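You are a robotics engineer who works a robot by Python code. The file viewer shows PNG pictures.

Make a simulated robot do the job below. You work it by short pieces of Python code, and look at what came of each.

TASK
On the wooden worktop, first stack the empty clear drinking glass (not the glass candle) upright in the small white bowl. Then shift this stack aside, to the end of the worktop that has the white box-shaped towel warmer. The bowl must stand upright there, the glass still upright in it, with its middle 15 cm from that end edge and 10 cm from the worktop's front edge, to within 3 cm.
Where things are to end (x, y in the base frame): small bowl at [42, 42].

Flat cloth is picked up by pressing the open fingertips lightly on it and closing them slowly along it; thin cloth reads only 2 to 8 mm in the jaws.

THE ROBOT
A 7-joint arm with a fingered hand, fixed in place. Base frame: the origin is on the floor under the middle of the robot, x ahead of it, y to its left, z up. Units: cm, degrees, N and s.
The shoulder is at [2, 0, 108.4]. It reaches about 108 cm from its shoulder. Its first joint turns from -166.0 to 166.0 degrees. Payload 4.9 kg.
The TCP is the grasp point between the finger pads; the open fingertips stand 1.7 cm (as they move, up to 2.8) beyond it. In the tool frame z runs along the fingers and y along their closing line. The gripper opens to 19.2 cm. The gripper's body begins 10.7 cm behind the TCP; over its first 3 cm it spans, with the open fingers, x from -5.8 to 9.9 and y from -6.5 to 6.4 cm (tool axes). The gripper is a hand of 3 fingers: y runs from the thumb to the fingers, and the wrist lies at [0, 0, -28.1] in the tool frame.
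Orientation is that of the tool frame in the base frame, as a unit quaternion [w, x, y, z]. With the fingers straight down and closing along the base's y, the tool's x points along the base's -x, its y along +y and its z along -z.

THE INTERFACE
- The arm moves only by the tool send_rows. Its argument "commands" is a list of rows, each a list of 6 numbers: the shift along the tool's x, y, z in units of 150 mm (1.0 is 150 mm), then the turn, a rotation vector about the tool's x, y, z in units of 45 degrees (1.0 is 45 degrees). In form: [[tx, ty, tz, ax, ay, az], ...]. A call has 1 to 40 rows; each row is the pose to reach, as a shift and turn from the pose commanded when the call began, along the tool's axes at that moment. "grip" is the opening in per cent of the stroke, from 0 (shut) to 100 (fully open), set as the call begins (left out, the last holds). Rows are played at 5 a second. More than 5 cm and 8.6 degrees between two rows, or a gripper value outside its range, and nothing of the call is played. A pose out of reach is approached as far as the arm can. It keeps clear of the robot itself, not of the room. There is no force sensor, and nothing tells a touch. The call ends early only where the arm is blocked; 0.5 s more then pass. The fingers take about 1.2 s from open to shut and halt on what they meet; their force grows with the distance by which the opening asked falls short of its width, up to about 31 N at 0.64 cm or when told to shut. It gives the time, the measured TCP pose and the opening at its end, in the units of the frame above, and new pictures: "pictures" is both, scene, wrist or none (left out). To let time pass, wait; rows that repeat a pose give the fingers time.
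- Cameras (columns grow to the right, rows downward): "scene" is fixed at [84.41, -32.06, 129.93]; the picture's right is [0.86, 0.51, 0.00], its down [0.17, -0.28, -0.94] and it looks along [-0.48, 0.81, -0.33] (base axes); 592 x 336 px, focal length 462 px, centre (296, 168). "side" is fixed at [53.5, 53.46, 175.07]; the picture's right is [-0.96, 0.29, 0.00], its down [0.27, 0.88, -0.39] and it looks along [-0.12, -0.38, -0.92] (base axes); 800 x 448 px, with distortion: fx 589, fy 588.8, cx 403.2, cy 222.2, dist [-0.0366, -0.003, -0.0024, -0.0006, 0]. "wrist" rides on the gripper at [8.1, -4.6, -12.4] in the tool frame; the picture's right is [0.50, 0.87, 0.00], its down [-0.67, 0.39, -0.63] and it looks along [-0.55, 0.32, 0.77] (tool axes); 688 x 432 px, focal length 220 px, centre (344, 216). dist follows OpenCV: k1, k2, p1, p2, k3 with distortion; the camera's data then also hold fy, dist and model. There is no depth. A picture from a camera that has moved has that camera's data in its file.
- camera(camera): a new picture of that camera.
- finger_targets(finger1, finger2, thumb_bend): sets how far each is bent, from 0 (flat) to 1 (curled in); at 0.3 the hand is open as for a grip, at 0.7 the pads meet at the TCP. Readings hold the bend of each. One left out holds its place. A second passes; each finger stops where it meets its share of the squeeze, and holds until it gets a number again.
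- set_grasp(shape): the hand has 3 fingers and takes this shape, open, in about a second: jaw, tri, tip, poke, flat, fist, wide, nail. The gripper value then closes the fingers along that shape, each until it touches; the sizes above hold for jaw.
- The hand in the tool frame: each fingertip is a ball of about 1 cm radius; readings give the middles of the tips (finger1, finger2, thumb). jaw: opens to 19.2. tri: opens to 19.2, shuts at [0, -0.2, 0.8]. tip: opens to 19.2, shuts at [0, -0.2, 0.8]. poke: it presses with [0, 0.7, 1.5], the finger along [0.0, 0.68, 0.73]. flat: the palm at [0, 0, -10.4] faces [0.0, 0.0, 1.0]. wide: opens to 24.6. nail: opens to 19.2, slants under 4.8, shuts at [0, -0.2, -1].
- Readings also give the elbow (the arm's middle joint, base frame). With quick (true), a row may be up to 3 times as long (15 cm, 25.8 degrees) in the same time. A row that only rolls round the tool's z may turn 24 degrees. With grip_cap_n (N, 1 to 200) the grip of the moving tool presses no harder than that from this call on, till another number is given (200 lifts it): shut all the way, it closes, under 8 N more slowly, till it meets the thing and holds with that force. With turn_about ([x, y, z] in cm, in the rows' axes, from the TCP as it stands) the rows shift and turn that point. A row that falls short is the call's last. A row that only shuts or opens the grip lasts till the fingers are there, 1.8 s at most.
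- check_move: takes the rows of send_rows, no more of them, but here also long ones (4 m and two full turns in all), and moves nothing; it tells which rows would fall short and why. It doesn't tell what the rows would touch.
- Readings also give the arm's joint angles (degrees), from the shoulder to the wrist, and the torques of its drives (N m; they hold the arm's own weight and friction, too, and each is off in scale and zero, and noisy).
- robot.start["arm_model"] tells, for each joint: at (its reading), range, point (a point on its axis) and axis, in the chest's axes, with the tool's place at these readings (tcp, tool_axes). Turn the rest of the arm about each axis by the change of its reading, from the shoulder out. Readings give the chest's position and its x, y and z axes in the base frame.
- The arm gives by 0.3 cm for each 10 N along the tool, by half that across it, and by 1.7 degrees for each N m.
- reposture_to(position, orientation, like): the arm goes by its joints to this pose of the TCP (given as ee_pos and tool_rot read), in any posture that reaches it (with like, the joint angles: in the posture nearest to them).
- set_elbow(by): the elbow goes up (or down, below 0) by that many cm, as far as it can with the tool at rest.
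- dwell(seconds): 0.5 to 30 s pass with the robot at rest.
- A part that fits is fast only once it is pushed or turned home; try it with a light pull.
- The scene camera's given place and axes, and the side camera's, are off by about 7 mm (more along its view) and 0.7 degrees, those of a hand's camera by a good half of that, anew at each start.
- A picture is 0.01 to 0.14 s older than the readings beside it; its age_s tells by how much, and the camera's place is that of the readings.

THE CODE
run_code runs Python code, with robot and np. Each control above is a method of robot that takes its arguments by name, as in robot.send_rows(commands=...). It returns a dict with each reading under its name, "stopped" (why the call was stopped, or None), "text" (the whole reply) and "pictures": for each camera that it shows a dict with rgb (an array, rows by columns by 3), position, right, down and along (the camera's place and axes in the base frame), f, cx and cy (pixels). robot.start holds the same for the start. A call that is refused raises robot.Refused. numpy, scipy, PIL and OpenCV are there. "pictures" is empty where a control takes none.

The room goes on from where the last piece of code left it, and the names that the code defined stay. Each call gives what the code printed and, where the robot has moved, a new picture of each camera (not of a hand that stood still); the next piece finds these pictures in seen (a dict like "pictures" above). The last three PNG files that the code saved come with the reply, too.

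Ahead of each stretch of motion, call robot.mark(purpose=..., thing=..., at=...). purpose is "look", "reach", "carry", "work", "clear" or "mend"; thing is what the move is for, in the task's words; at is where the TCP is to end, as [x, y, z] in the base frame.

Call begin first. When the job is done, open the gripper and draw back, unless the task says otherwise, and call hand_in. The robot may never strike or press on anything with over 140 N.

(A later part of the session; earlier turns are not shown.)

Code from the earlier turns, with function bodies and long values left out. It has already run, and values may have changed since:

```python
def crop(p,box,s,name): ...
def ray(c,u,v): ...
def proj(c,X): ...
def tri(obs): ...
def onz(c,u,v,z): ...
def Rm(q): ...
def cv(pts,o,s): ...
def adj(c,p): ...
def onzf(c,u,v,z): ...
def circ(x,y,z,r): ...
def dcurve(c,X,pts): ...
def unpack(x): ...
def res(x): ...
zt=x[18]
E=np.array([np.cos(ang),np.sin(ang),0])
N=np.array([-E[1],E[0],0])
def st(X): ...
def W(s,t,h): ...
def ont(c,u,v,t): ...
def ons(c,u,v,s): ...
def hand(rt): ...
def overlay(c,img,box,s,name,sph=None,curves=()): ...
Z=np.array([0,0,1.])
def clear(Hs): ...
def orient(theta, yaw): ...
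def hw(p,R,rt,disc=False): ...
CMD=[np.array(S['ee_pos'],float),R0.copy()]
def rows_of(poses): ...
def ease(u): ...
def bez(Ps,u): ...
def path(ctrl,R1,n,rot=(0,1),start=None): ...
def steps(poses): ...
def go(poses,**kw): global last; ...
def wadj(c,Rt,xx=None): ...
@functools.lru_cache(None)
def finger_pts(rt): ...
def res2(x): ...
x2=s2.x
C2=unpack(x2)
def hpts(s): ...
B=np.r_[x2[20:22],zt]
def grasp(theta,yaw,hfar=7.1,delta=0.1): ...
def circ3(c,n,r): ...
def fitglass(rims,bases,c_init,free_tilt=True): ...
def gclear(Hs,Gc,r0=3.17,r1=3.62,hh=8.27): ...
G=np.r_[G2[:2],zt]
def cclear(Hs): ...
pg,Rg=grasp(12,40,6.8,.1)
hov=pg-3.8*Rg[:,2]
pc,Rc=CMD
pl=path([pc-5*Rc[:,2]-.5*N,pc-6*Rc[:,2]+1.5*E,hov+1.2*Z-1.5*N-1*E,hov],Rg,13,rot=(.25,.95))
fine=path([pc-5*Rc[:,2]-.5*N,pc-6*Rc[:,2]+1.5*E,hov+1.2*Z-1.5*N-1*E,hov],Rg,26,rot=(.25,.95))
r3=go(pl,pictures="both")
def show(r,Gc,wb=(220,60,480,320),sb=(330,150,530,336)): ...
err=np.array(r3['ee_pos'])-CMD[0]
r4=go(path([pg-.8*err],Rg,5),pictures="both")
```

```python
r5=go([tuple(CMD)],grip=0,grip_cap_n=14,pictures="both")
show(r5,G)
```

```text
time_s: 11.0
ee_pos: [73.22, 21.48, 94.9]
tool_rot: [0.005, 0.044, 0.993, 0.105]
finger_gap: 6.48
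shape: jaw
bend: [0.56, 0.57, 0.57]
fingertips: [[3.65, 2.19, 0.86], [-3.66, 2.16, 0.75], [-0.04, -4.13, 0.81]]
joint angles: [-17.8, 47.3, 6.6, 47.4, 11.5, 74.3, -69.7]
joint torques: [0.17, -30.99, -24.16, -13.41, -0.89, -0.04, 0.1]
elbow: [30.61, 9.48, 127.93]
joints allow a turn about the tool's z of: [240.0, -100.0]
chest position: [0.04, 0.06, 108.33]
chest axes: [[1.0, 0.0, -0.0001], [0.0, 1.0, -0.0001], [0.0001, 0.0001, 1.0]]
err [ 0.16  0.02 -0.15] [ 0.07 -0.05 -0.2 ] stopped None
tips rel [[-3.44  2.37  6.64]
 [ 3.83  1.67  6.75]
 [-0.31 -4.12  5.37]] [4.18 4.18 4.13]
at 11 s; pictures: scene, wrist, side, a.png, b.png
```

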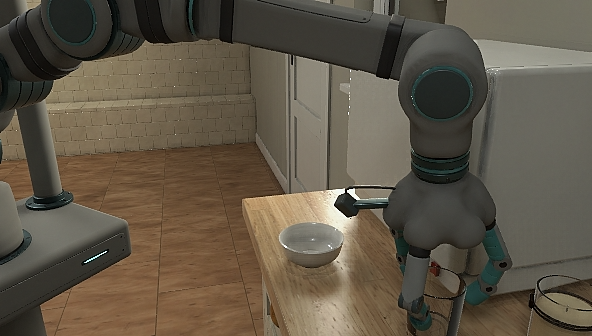

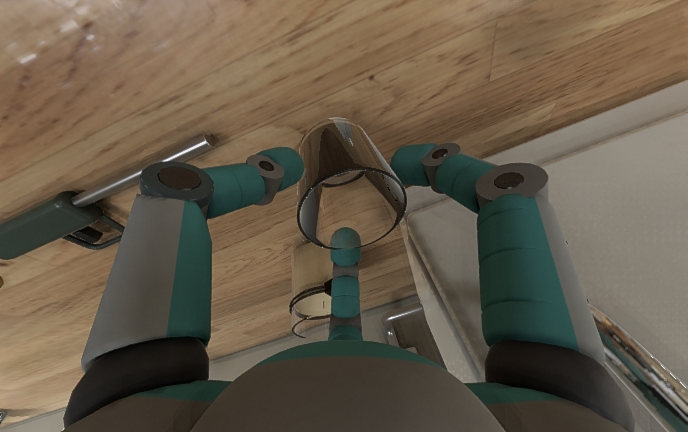

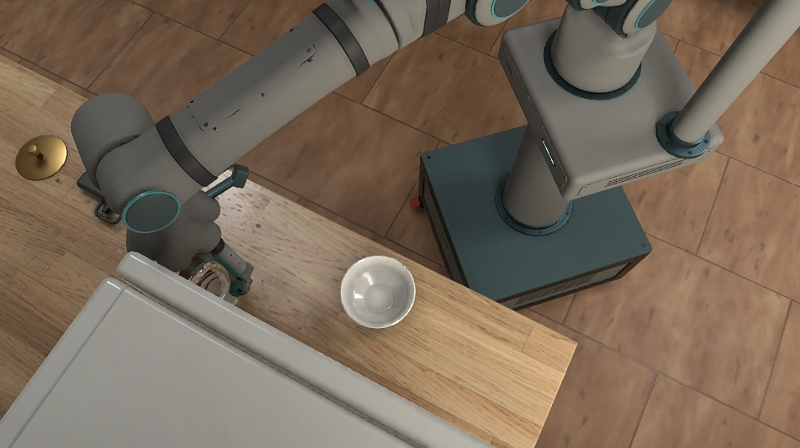

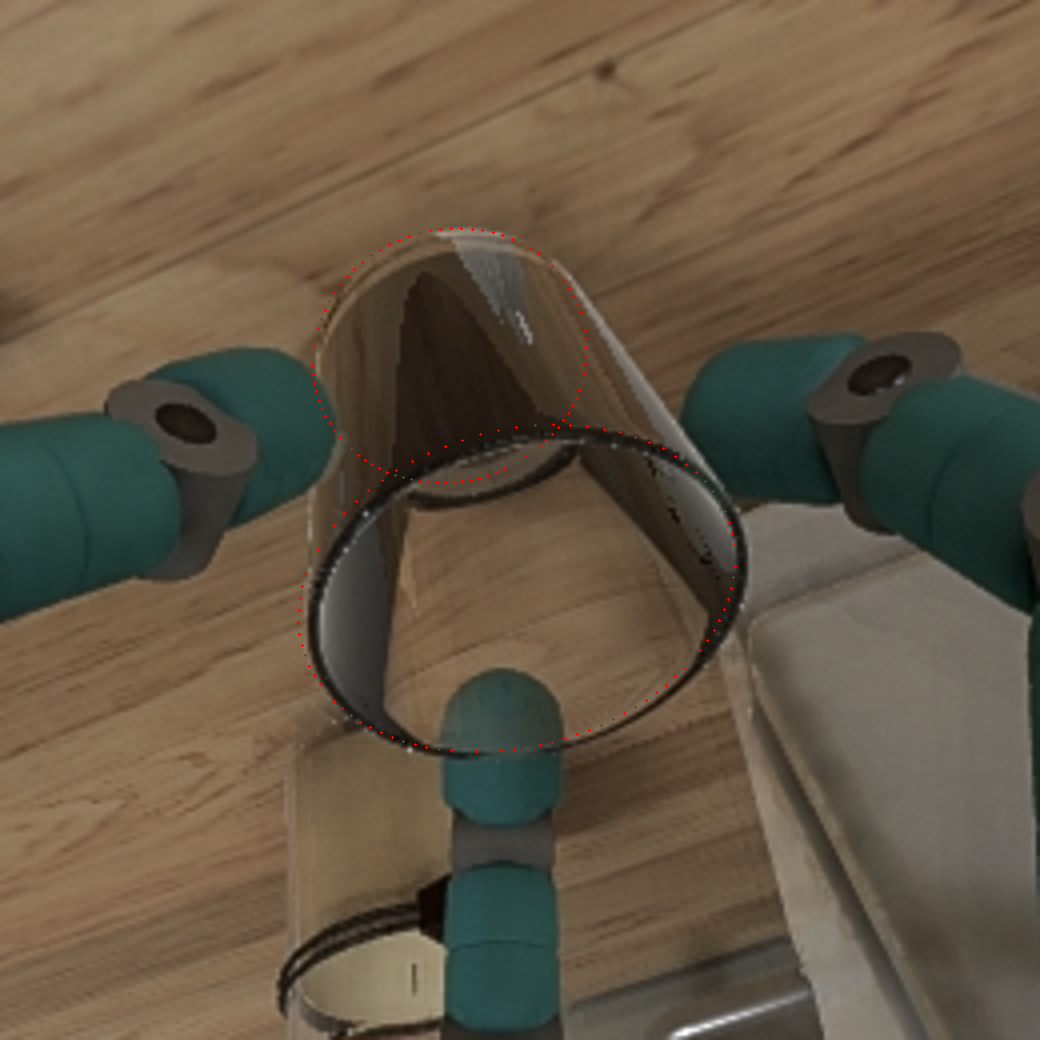

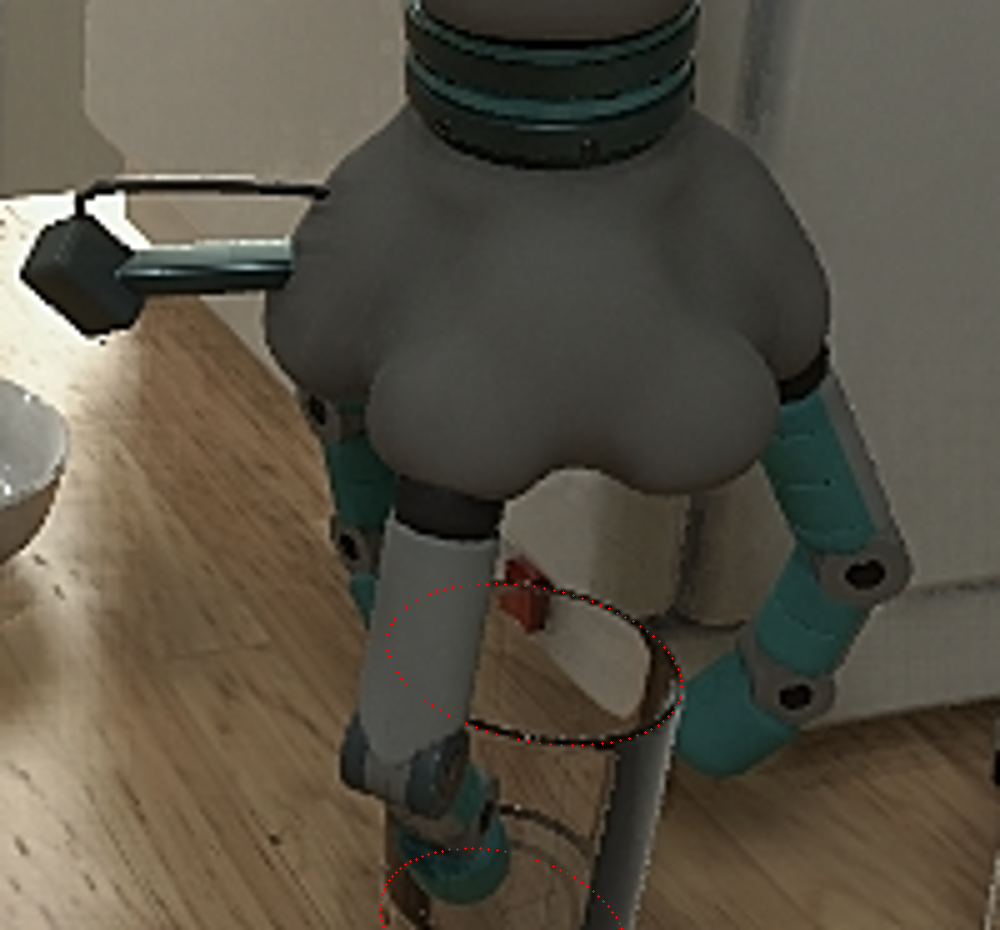

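```python
p5=np.array(r5['ee_pos']);R5=Rm(r5['tool_rot'])
off=p5-(G+[0.02,0.08,0])       # TCP minus the middle of the glass's base
err=p5-CMD[0]
over=B+5.8*Z+off-err
pc,Rc=CMD
ctrl=[pc+5*Z-3*N+.5*E,W(52,6,8)+off,W(38,6,7.5)+off,over+1.0*Z,over]
pl=path(ctrl,Rc,17);print(steps(pl))
for p,R in path(ctrl,Rc,24):
    Hs=hw(p+err,R,4.3,True);g=p+err-off
    print(st(g),np.array(clear(Hs)),cclear(Hs),'to bowl',round(np.linalg.norm((g-B)[:2]),1))
print(robot.check_move(commands=rows_of(pl))['text'])
```

```text
(np.float64(3.422208081947742), np.float64(1.77026439679095e-15))
[51.63 18.23  0.13] [2.05 2.03] 2.74 to bowl 24.5
[51.67 17.99  0.48] [2.15 2.23] 3.09 to bowl 24.5
[51.71 17.56  1.03] [2.34 2.6 ] 3.69 to bowl 24.3
[51.73 16.92  1.73] [2.56 3.16] 4.51 to bowl 24.1
[51.67 16.05  2.52] [2.89 3.84] 5.52 to bowl 23.7
[51.46 14.98  3.35] [3.34 4.68] 6.78 to bowl 23.2
[51.02 13.76  4.16] [3.86 5.19] 8.26 to bowl 22.4
[50.25 12.46  4.92] [4.36 5.43] 9.91 to bowl 21.4
[49.11 11.19  5.58] [4.82 5.45] 11.68 to bowl 20.0
[47.57 10.02  6.11] [4.73 5.61] 13.51 to bowl 18.3
[45.66  9.04  6.51] [3.42 6.02] 15.37 to bowl 16.3
[43.45  8.28  6.77] [2.39 6.71] 17.17 to bowl 14.1
[41.07  7.77  6.91] [2.23 7.22] 18.89 to bowl 11.7
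[38.67  7.48  6.95] [3.12 7.51] 20.56 to bowl 9.3
[36.38  7.37  6.9 ] [4.58 7.62] 22.11 to bowl 7.0
[34.34  7.4   6.79] [6.13 7.59] 23.48 to bowl 5.0
[32.64  7.5   6.64] [7.53 7.48] 24.61 to bowl 3.3
[31.33  7.63  6.48] [8.65 7.35] 25.48 to bowl 2.0
[30.41  7.75  6.31] [9.45 7.23] 26.07 to bowl 1.1
[29.84  7.84  6.15] [9.96 7.14] 26.43 to bowl 0.5
[29.54  7.9   6.01] [10.23  7.09] 26.6 to bowl 0.2
[29.41  7.92  5.9 ] [10.34  7.07] 26.66 to bowl 0.0
[29.38  7.93  5.83] [10.37  7.06] 26.66 to bowl 0.0
[29.38  7.93  5.8 ] [10.38  7.06] 26.65 to bowl 0.0
every row is in reach
fingertips at the last pose, as now bent (base frame): [[46.6, 32.5, 100.5], [53.9, 31.7, 100.6], [49.8, 26.0, 99.2]]
at 11 s; pictures: scene, wrist, side
```

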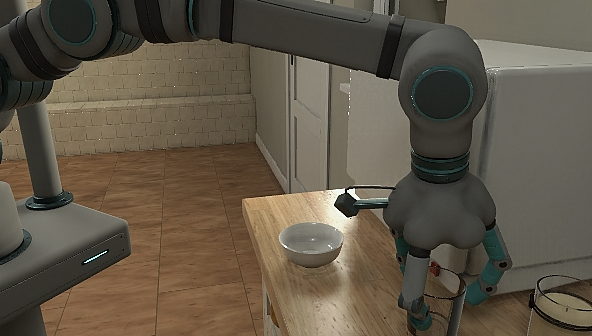

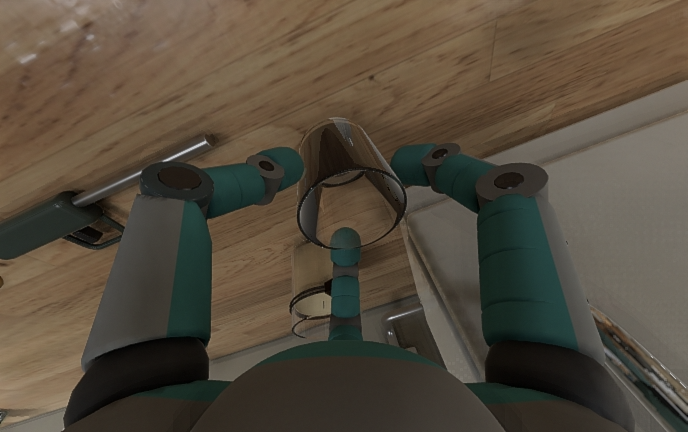

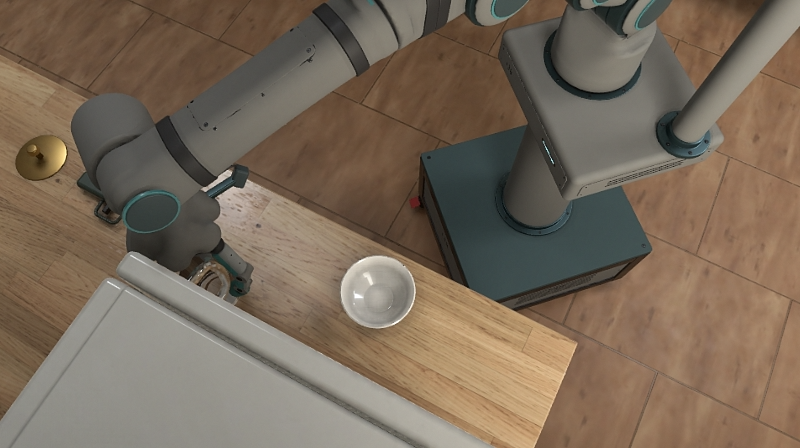

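```python
robot.mark(purpose="carry",thing="empty clear drinking glass",at=[float(v) for v in (B+1.2*Z+off).round(1)])
r6=go(pl,pictures="both")
p6=np.array(r6['ee_pos']);R6=Rm(r6['tool_rot'])
g6=p6-R6@R5.T@off;print('glass base',g6-B)
def show2(r,g,Bc,n=Z,wb=(220,60,480,320),sb=(255,140,375,280),db=(310,210,450,350)):
    Pq=dict(r['pictures']);Rq=Rm(r['tool_rot'])
    if 'side' not in Pq: Pq['side']=robot.camera(camera='side')['pictures']['side']
    cs=[circ3(g+8.27*n,n,3.62),circ3(g,n,3.17),circ(Bc[0],Bc[1],Bc[2]+4.49,5.57)]
    ww=wadj(Pq['wrist'],Rq,x2[12:18])
    overlay(ww,Pq['wrist']['rgb'],wb,4,'a.png',None,cs)
    overlay(C2['sc'],Pq['scene']['rgb'],sb,8,'b.png',None,cs)
    overlay(C2['sd'],Pq['side']['rgb'],db,7,'c.png',None,cs)
    return Pq,ww
P6,w6=show2(r6,g6,B)
```

```text
time_s: 14.7
ee_pos: [50.07, 29.92, 100.95]
tool_rot: [0.005, 0.044, 0.993, 0.105]
finger_gap: 6.44
shape: jaw
bend: [0.56, 0.57, 0.57]
fingertips: [[3.74, 2.09, 0.83], [-3.66, 2.16, 0.75], [0.07, -4.09, 0.69]]
joint angles: [-34.1, 6.4, 16.8, 88.7, 10.7, 60.9, -55.3]
joint torques: [1.02, -19.47, -21.21, -13.55, -0.78, -0.24, 0.06]
elbow: [12.97, 6.94, 141.39]
joints allow a turn about the tool's z of: [220.0, -110.0]
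chest position: [0.04, 0.06, 108.33]
chest axes: [[1.0, 0.0, -0.0001], [0.0, 1.0, -0.0001], [0.0001, 0.0001, 1.0]]
err [0.1  0.13 0.1 ] [ 0.07 -0.05 -0.2 ] stopped None
glass base [-0.06  0.1   6.05]
at 15 s; pictures: scene, wrist, side, a.png, b.png, c.png
```

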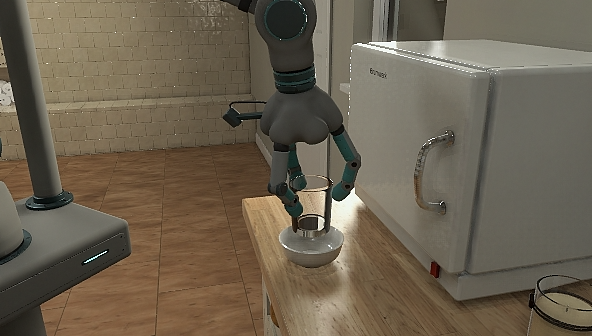

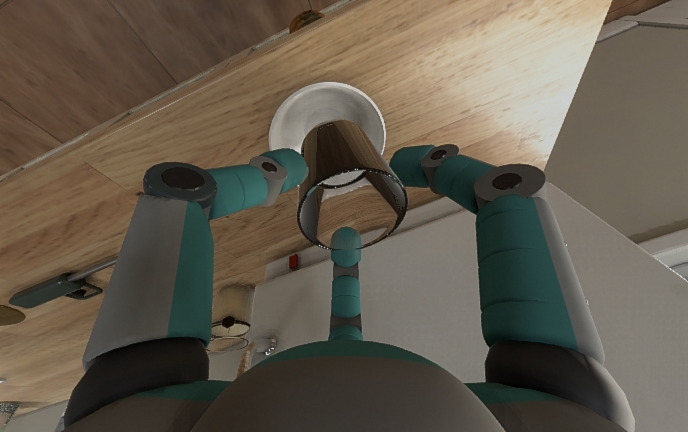

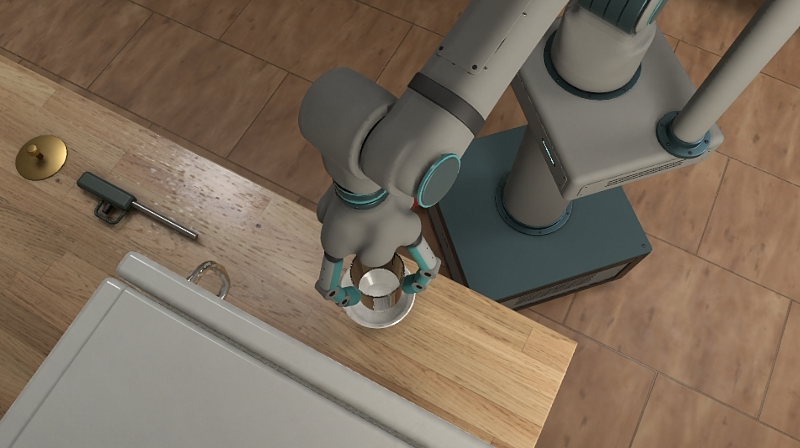

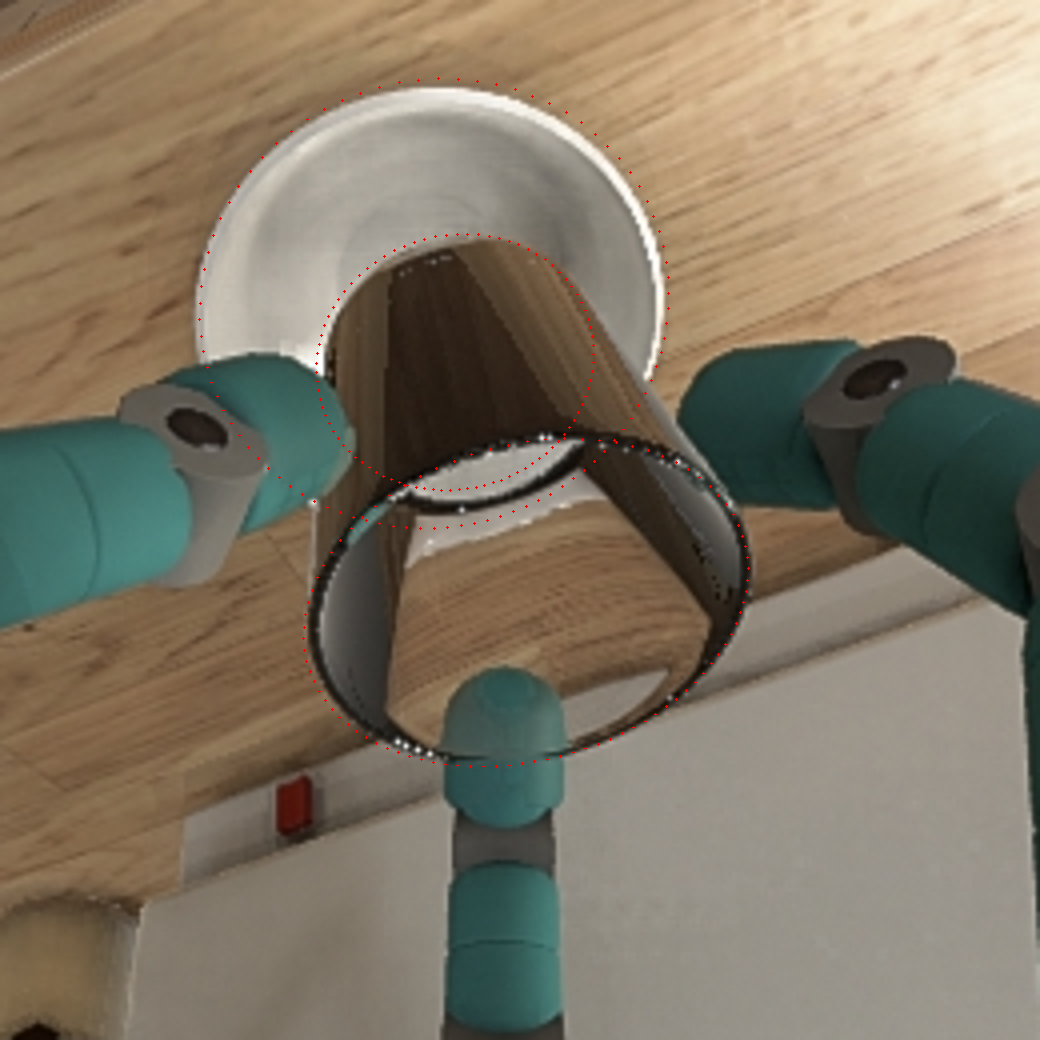

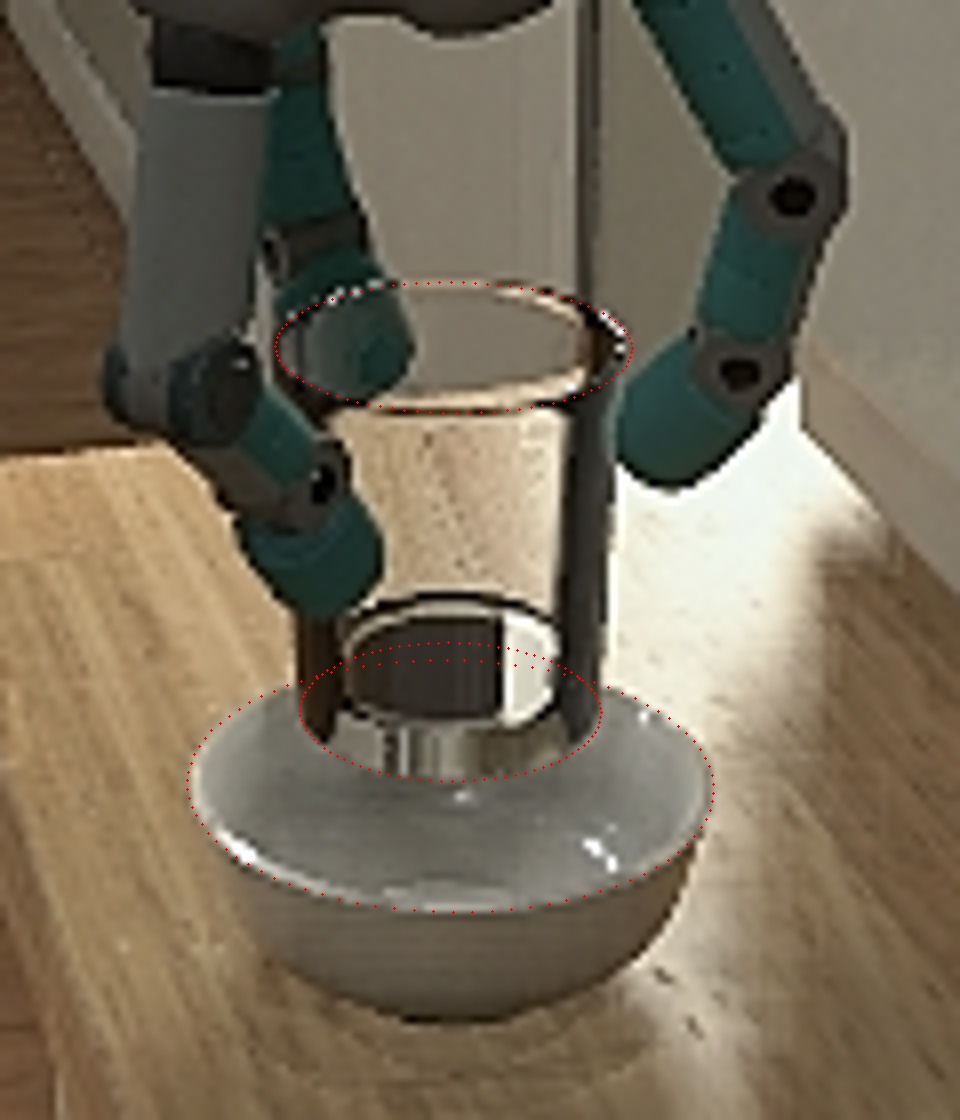

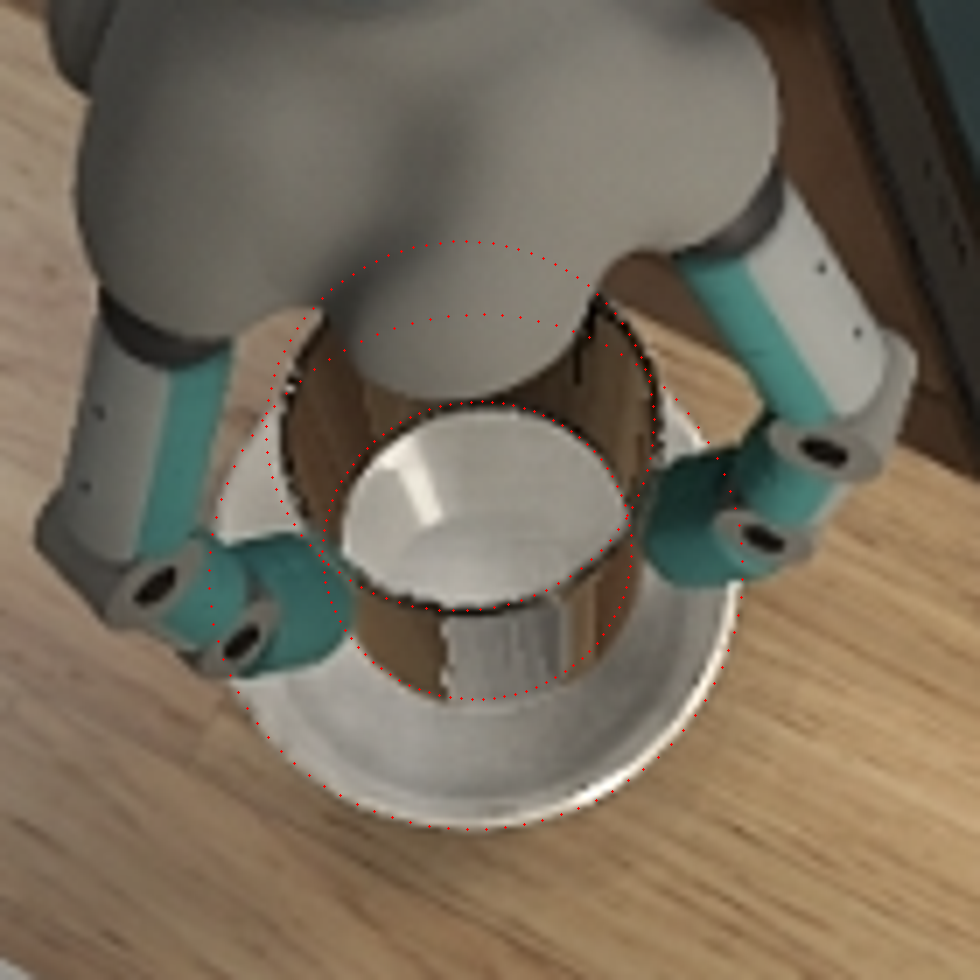

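```python
tgt=CMD[0]+(B+[0.13,0.03,1.12]-g6)
r7=go(path([tgt+.4*Z,tgt],CMD[1],8),pictures="both")
p7=np.array(r7['ee_pos']);R7=Rm(r7['tool_rot'])
g7=p7-R7@R5.T@off;print('glass base',g7-B)
P7,w7=show2(r7,g7,B)
```

```text
time_s: 16.7
ee_pos: [50.31, 29.74, 96.13]
tool_rot: [0.005, 0.045, 0.993, 0.106]
finger_gap: 6.45
shape: jaw
bend: [0.57, 0.57, 0.57]
fingertips: [[3.68, 2.09, 0.67], [-3.66, 2.16, 0.75], [0.07, -4.09, 0.69]]
joint angles: [-33.7, 8.2, 19.2, 89.8, 11.5, 55.6, -56.9]
joint torques: [0.71, -16.81, -17.99, -11.42, -0.41, -0.16, 0.04]
elbow: [13.84, 7.93, 140.54]
joints allow a turn about the tool's z of: [230.0, -110.0]
chest position: [0.03, 0.05, 108.33]
chest axes: [[1.0, 0.0, 0.0], [0.0, 1.0, 0.0], [0.0, 0.0, 1.0]]
err [0.15 0.02 0.21] [ 0.18 -0.04 -0.31] stopped None
glass base [ 0.18 -0.06  1.23]
at 17 s; pictures: scene, wrist, side, a.png, b.png, c.png
```

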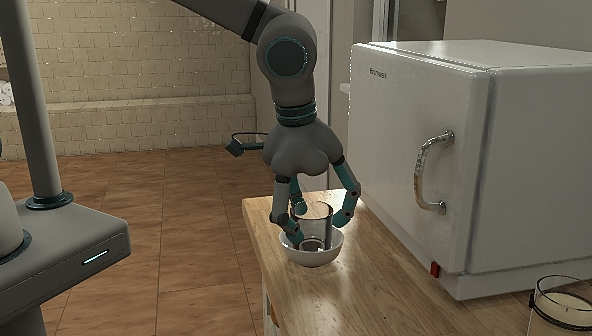

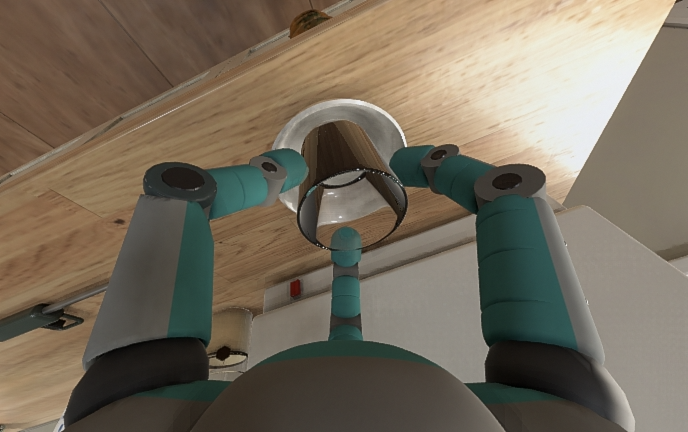

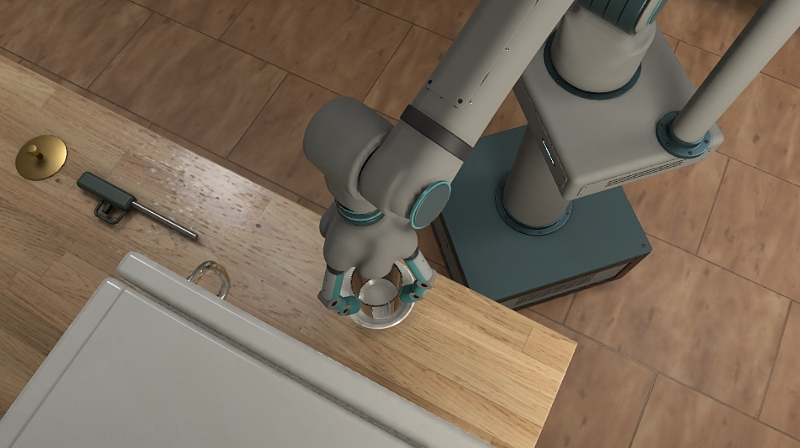

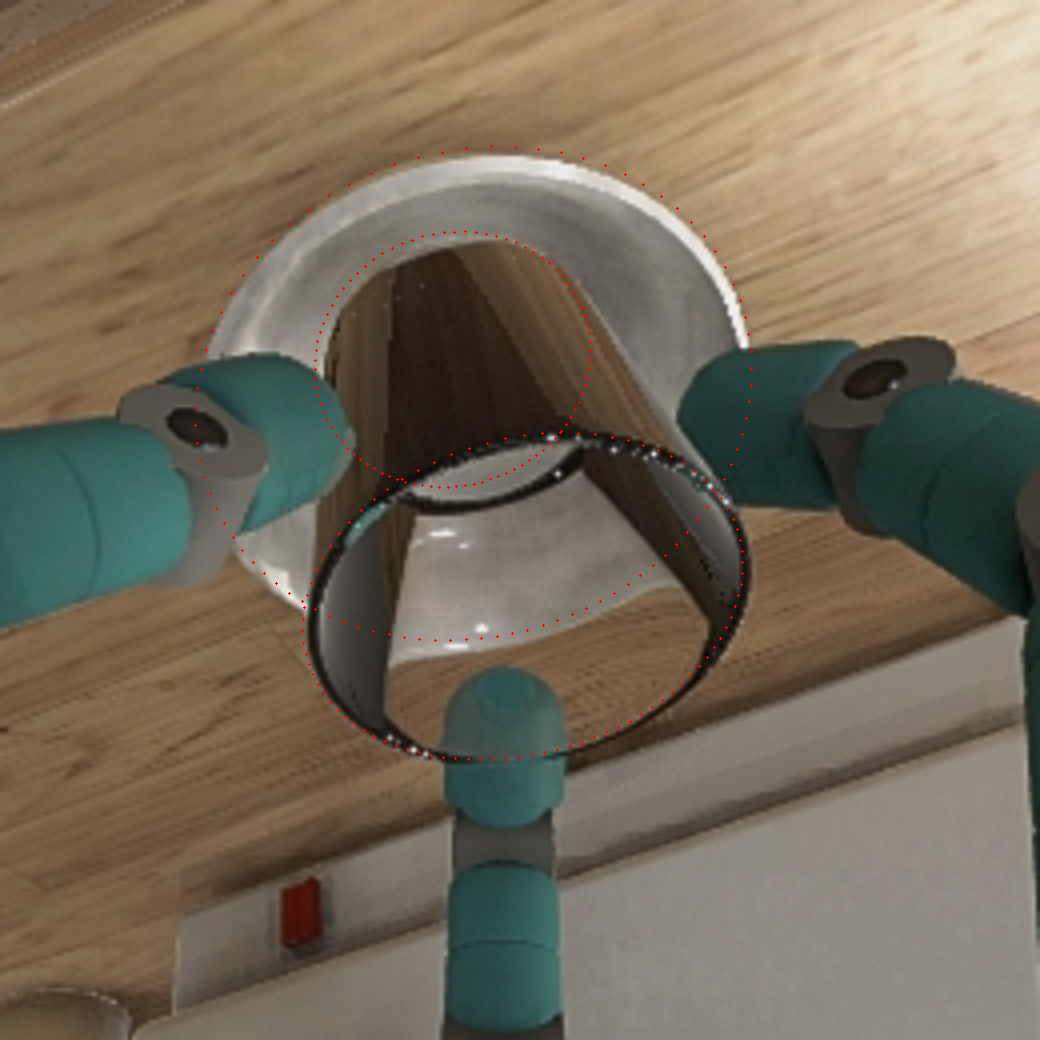

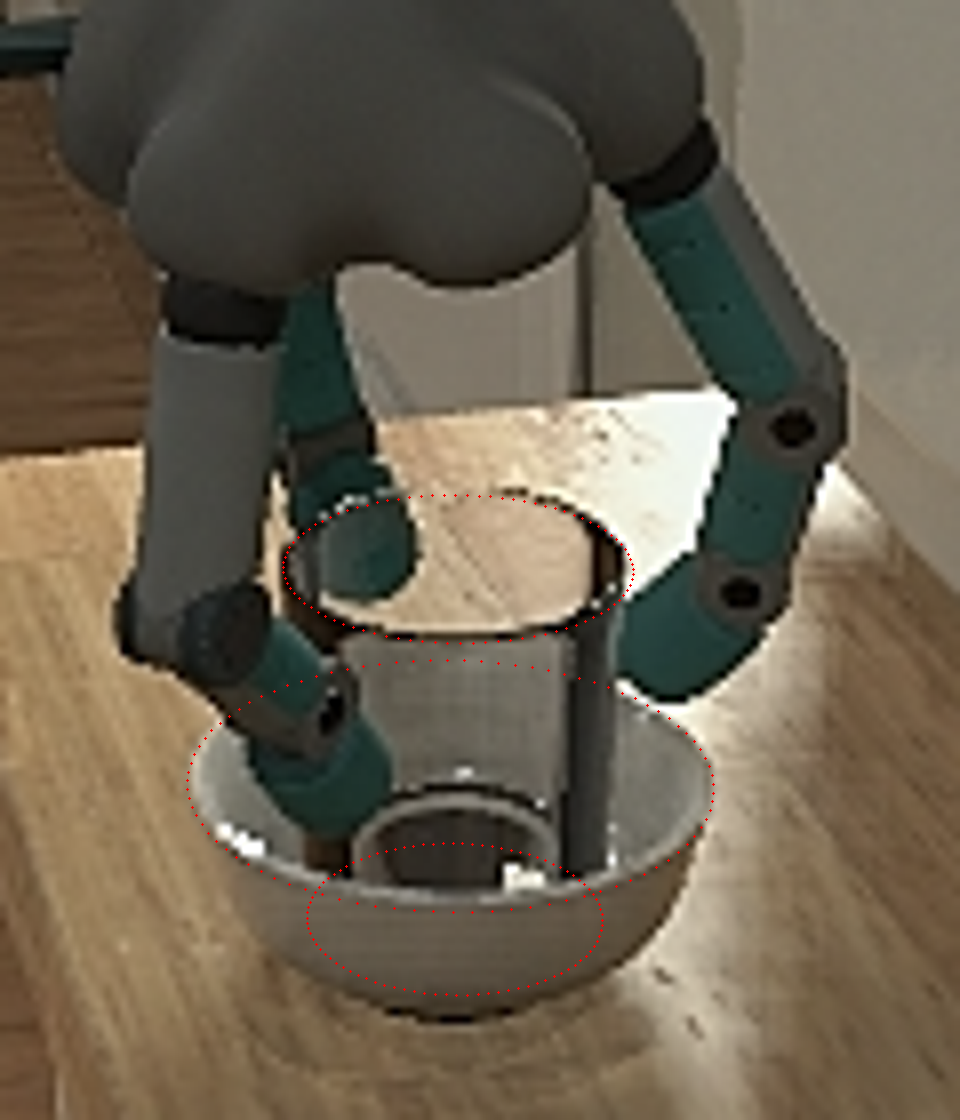

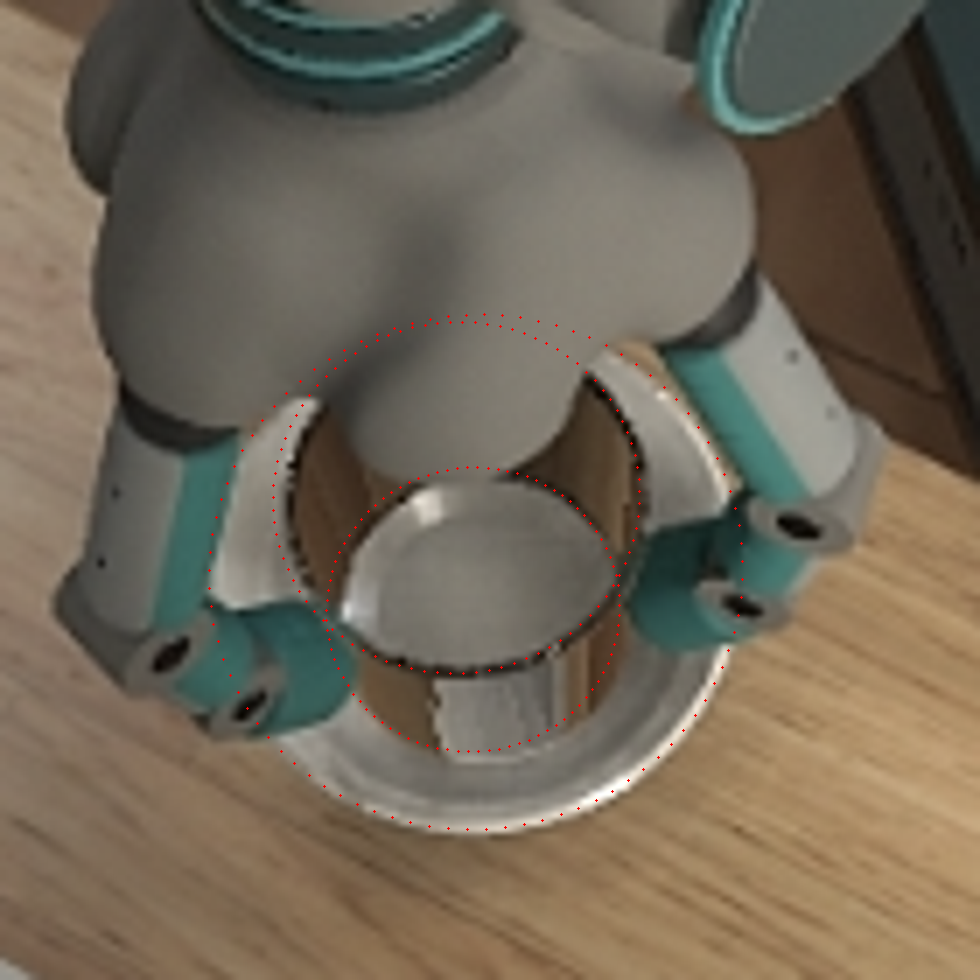

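```python
Rb=orient(0,35)
hovb=B+[0.05,0.08,0]+Z*(7.6+.8)-np.array([.12,.05,0])
robot.mark(purpose="clear",thing="empty clear drinking glass",at=[float(v) for v in hovb.round(1)])
r8=go([tuple(CMD)],grip=46)
r8=go(path([hovb],Rb,5),grip=76,pictures="both")
P8,w8=show2(r8,g7,B)
```

```text
time_s: 17.8
ee_pos: [50.24, 29.84, 95.74]
tool_rot: [0.005, 0.045, 0.993, 0.105]
finger_gap: 8.83
shape: jaw
bend: [0.52, 0.52, 0.52]
fingertips: [[4.59, 2.72, 0.87], [-4.57, 2.69, 0.75], [-0.01, -5.34, 0.84]]
joint angles: [-33.8, 8.3, 19.3, 89.9, 11.4, 55.4, -56.8]
joint torques: [1.0, -20.22, -20.45, -12.68, -0.8, -0.06, 0.07]
elbow: [13.97, 8.06, 140.32]
joints allow a turn about the tool's z of: [230.0, -110.0]
chest position: [0.04, 0.06, 108.33]
chest axes: [[1.0, 0.0, -0.0001], [0.0, 1.0, -0.0001], [0.0001, 0.0001, 1.0]]
err [ 0.08  0.12 -0.18] [ 0.07 -0.03 -0.31] stopped None
time_s: 19.1
ee_pos: [50.22, 30.26, 96.2]
tool_rot: [-0.001, 0.086, 0.996, 0.0]
finger_gap: 14.33
shape: jaw
bend: [0.4, 0.4, 0.41]
fingertips: [[7.09, 4.09, 0.77], [-7.06, 4.06, 0.82], [0.07, -8.22, 0.86]]
joint angles: [-38.9, 13.5, 17.7, 85.0, 0.2, 63.8, -41.3]
joint torques: [0.78, -20.69, -20.47, -12.92, -1.09, 0.25, 0.06]
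elbow: [15.22, 10.16, 139.23]
joints allow a turn about the tool's z of: [210.0, -130.0]
chest position: [0.04, 0.06, 108.33]
chest axes: [[1.0, 0.0, -0.0001], [0.0, 1.0, -0.0001], [0.0001, 0.0001, 1.0]]
err [ 0.13  0.07 -0.07] [0.01 0.11 0.01] stopped None
at 19 s; pictures: scene, wrist, side, a.png, b.png, c.png
```

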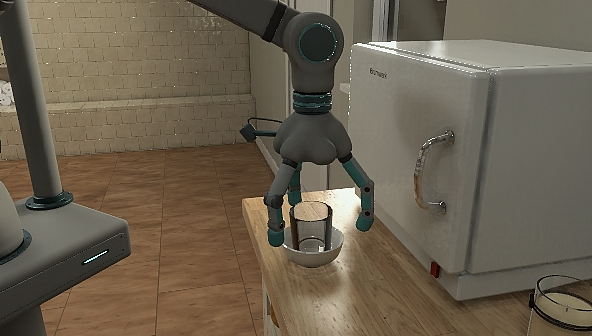

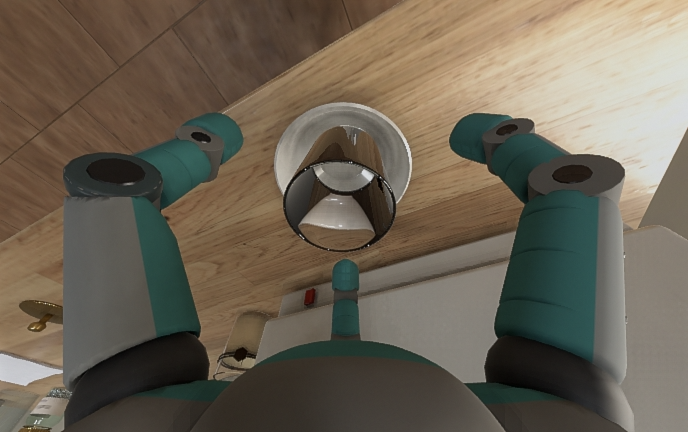

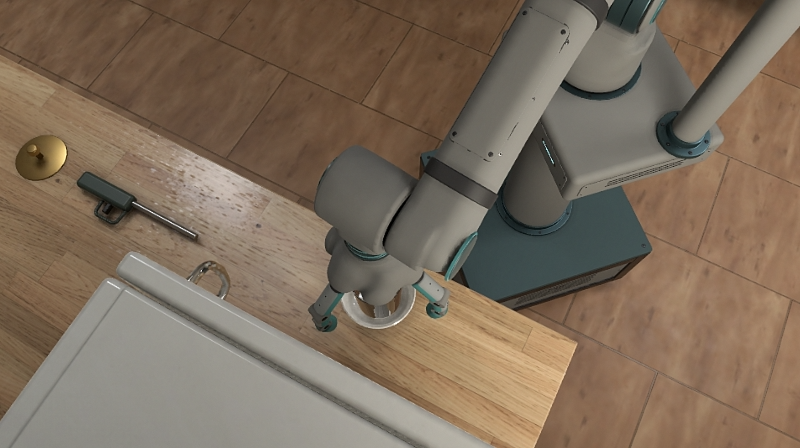

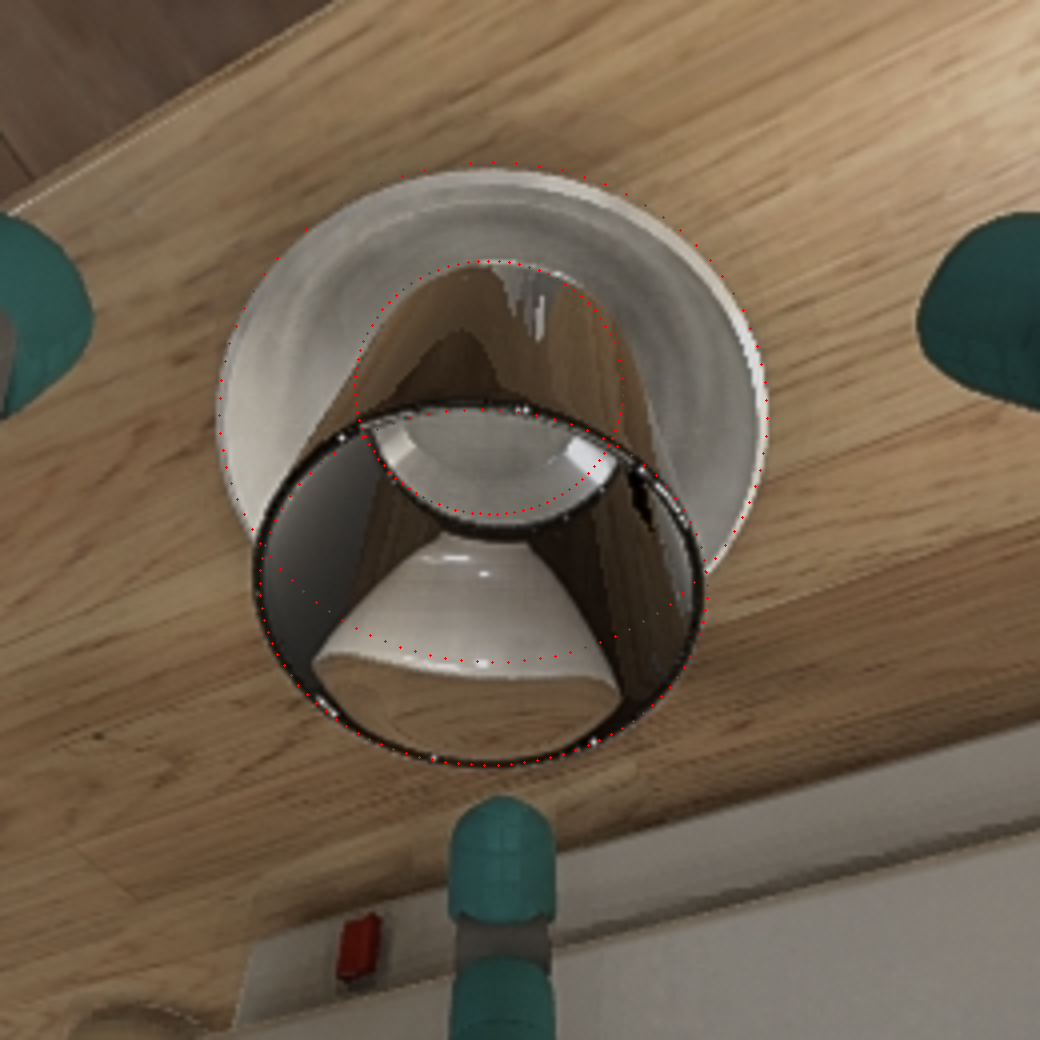

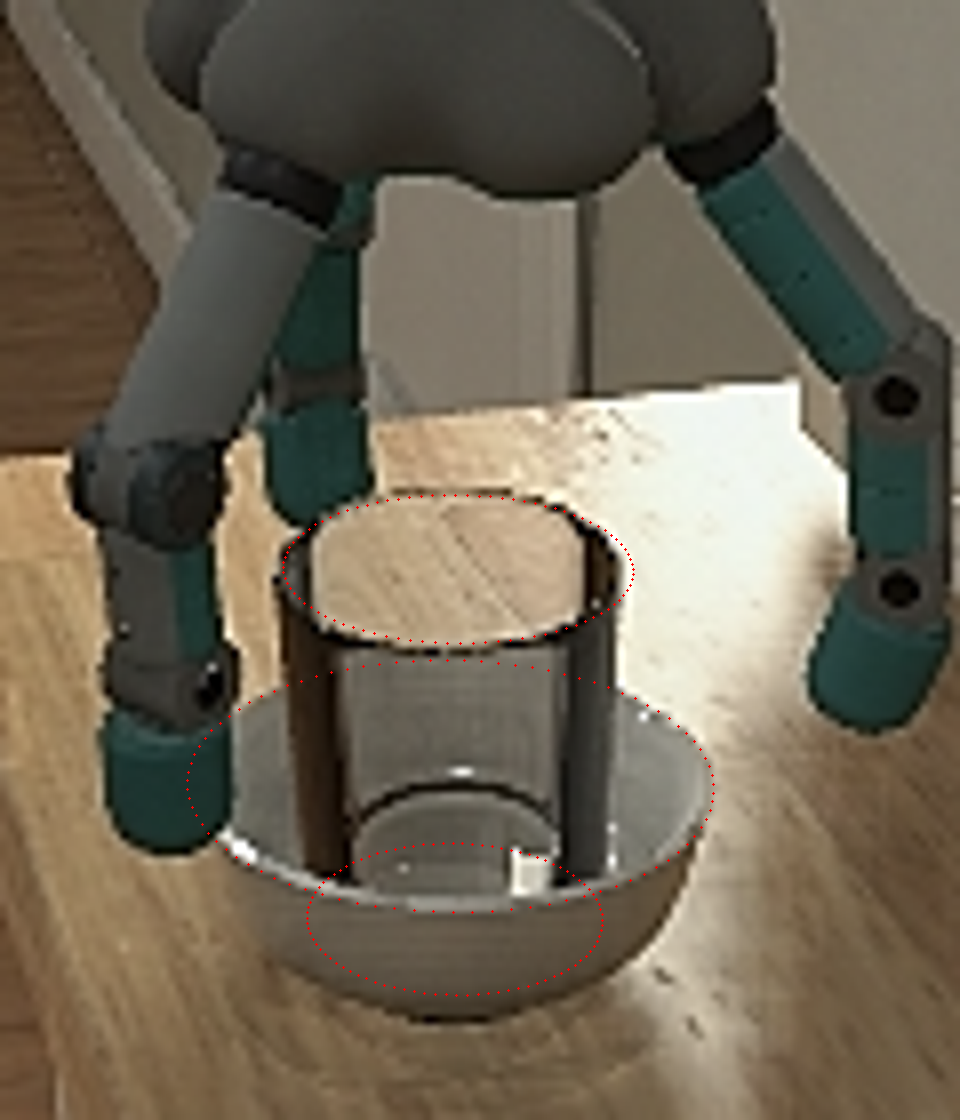

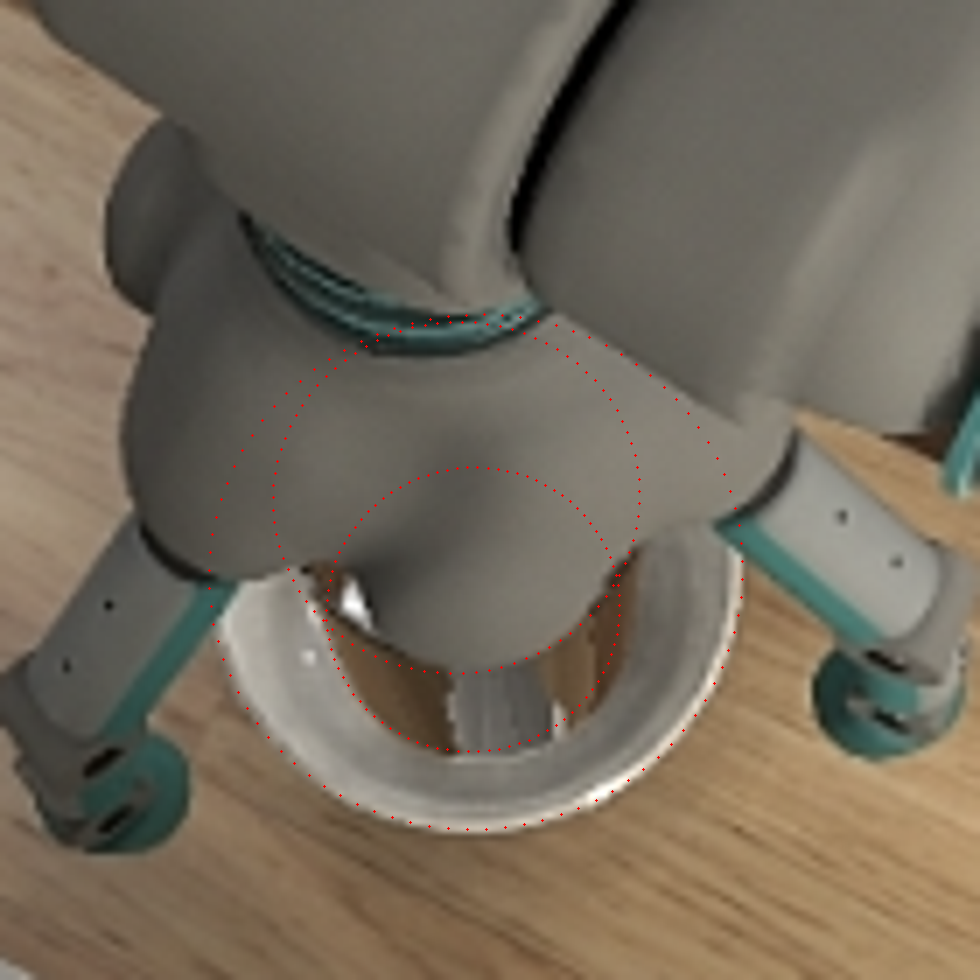

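```python
tb=CMD[0]*[1,1,0]+Z*(zt+3.9)
print(clear(hw(tb,Rb,8.2,True)))
robot.mark(purpose="reach",thing="small white bowl",at=[float(v) for v in tb.round(1)])
r9=go(path([tb],Rb,5),pictures="both")
P9,w9=show2(r9,g7,B)
tp=np.array(r9['ee_pos'])+np.array(r9['fingertips'])@Rm(r9['tool_rot']).T-B;print(tp,np.linalg.norm(tp[:,:2],axis=1))
```

```text
(np.float64(11.38), np.float64(4.97))
time_s: 20.5
ee_pos: [50.27, 30.21, 91.72]
tool_rot: [-0.002, 0.086, 0.996, 0.001]
finger_gap: 14.33
shape: jaw
bend: [0.4, 0.4, 0.41]
fingertips: [[7.09, 4.09, 0.77], [-7.06, 4.06, 0.82], [0.07, -8.22, 0.86]]
joint angles: [-38.8, 15.3, 19.9, 86.0, 0.3, 58.8, -41.5]
joint torques: [0.93, -21.44, -20.48, -12.14, -1.0, 0.09, 0.06]
elbow: [16.49, 11.48, 138.38]
joints allow a turn about the tool's z of: [210.0, -130.0]
chest position: [0.04, 0.06, 108.33]
chest axes: [[1.0, 0.0, -0.0001], [0.0, 1.0, -0.0001], [0.0001, 0.0001, 1.0]]
err [ 0.18  0.02 -0.05] [0.13 0.22 0.01] stopped None
[[-6.18  5.3   3.12]
 [ 7.75  2.84  3.01]
 [-1.38 -8.04  2.98]] [8.14 8.26 8.15]
at 21 s; pictures: scene, wrist, side, a.png, b.png, c.png
```

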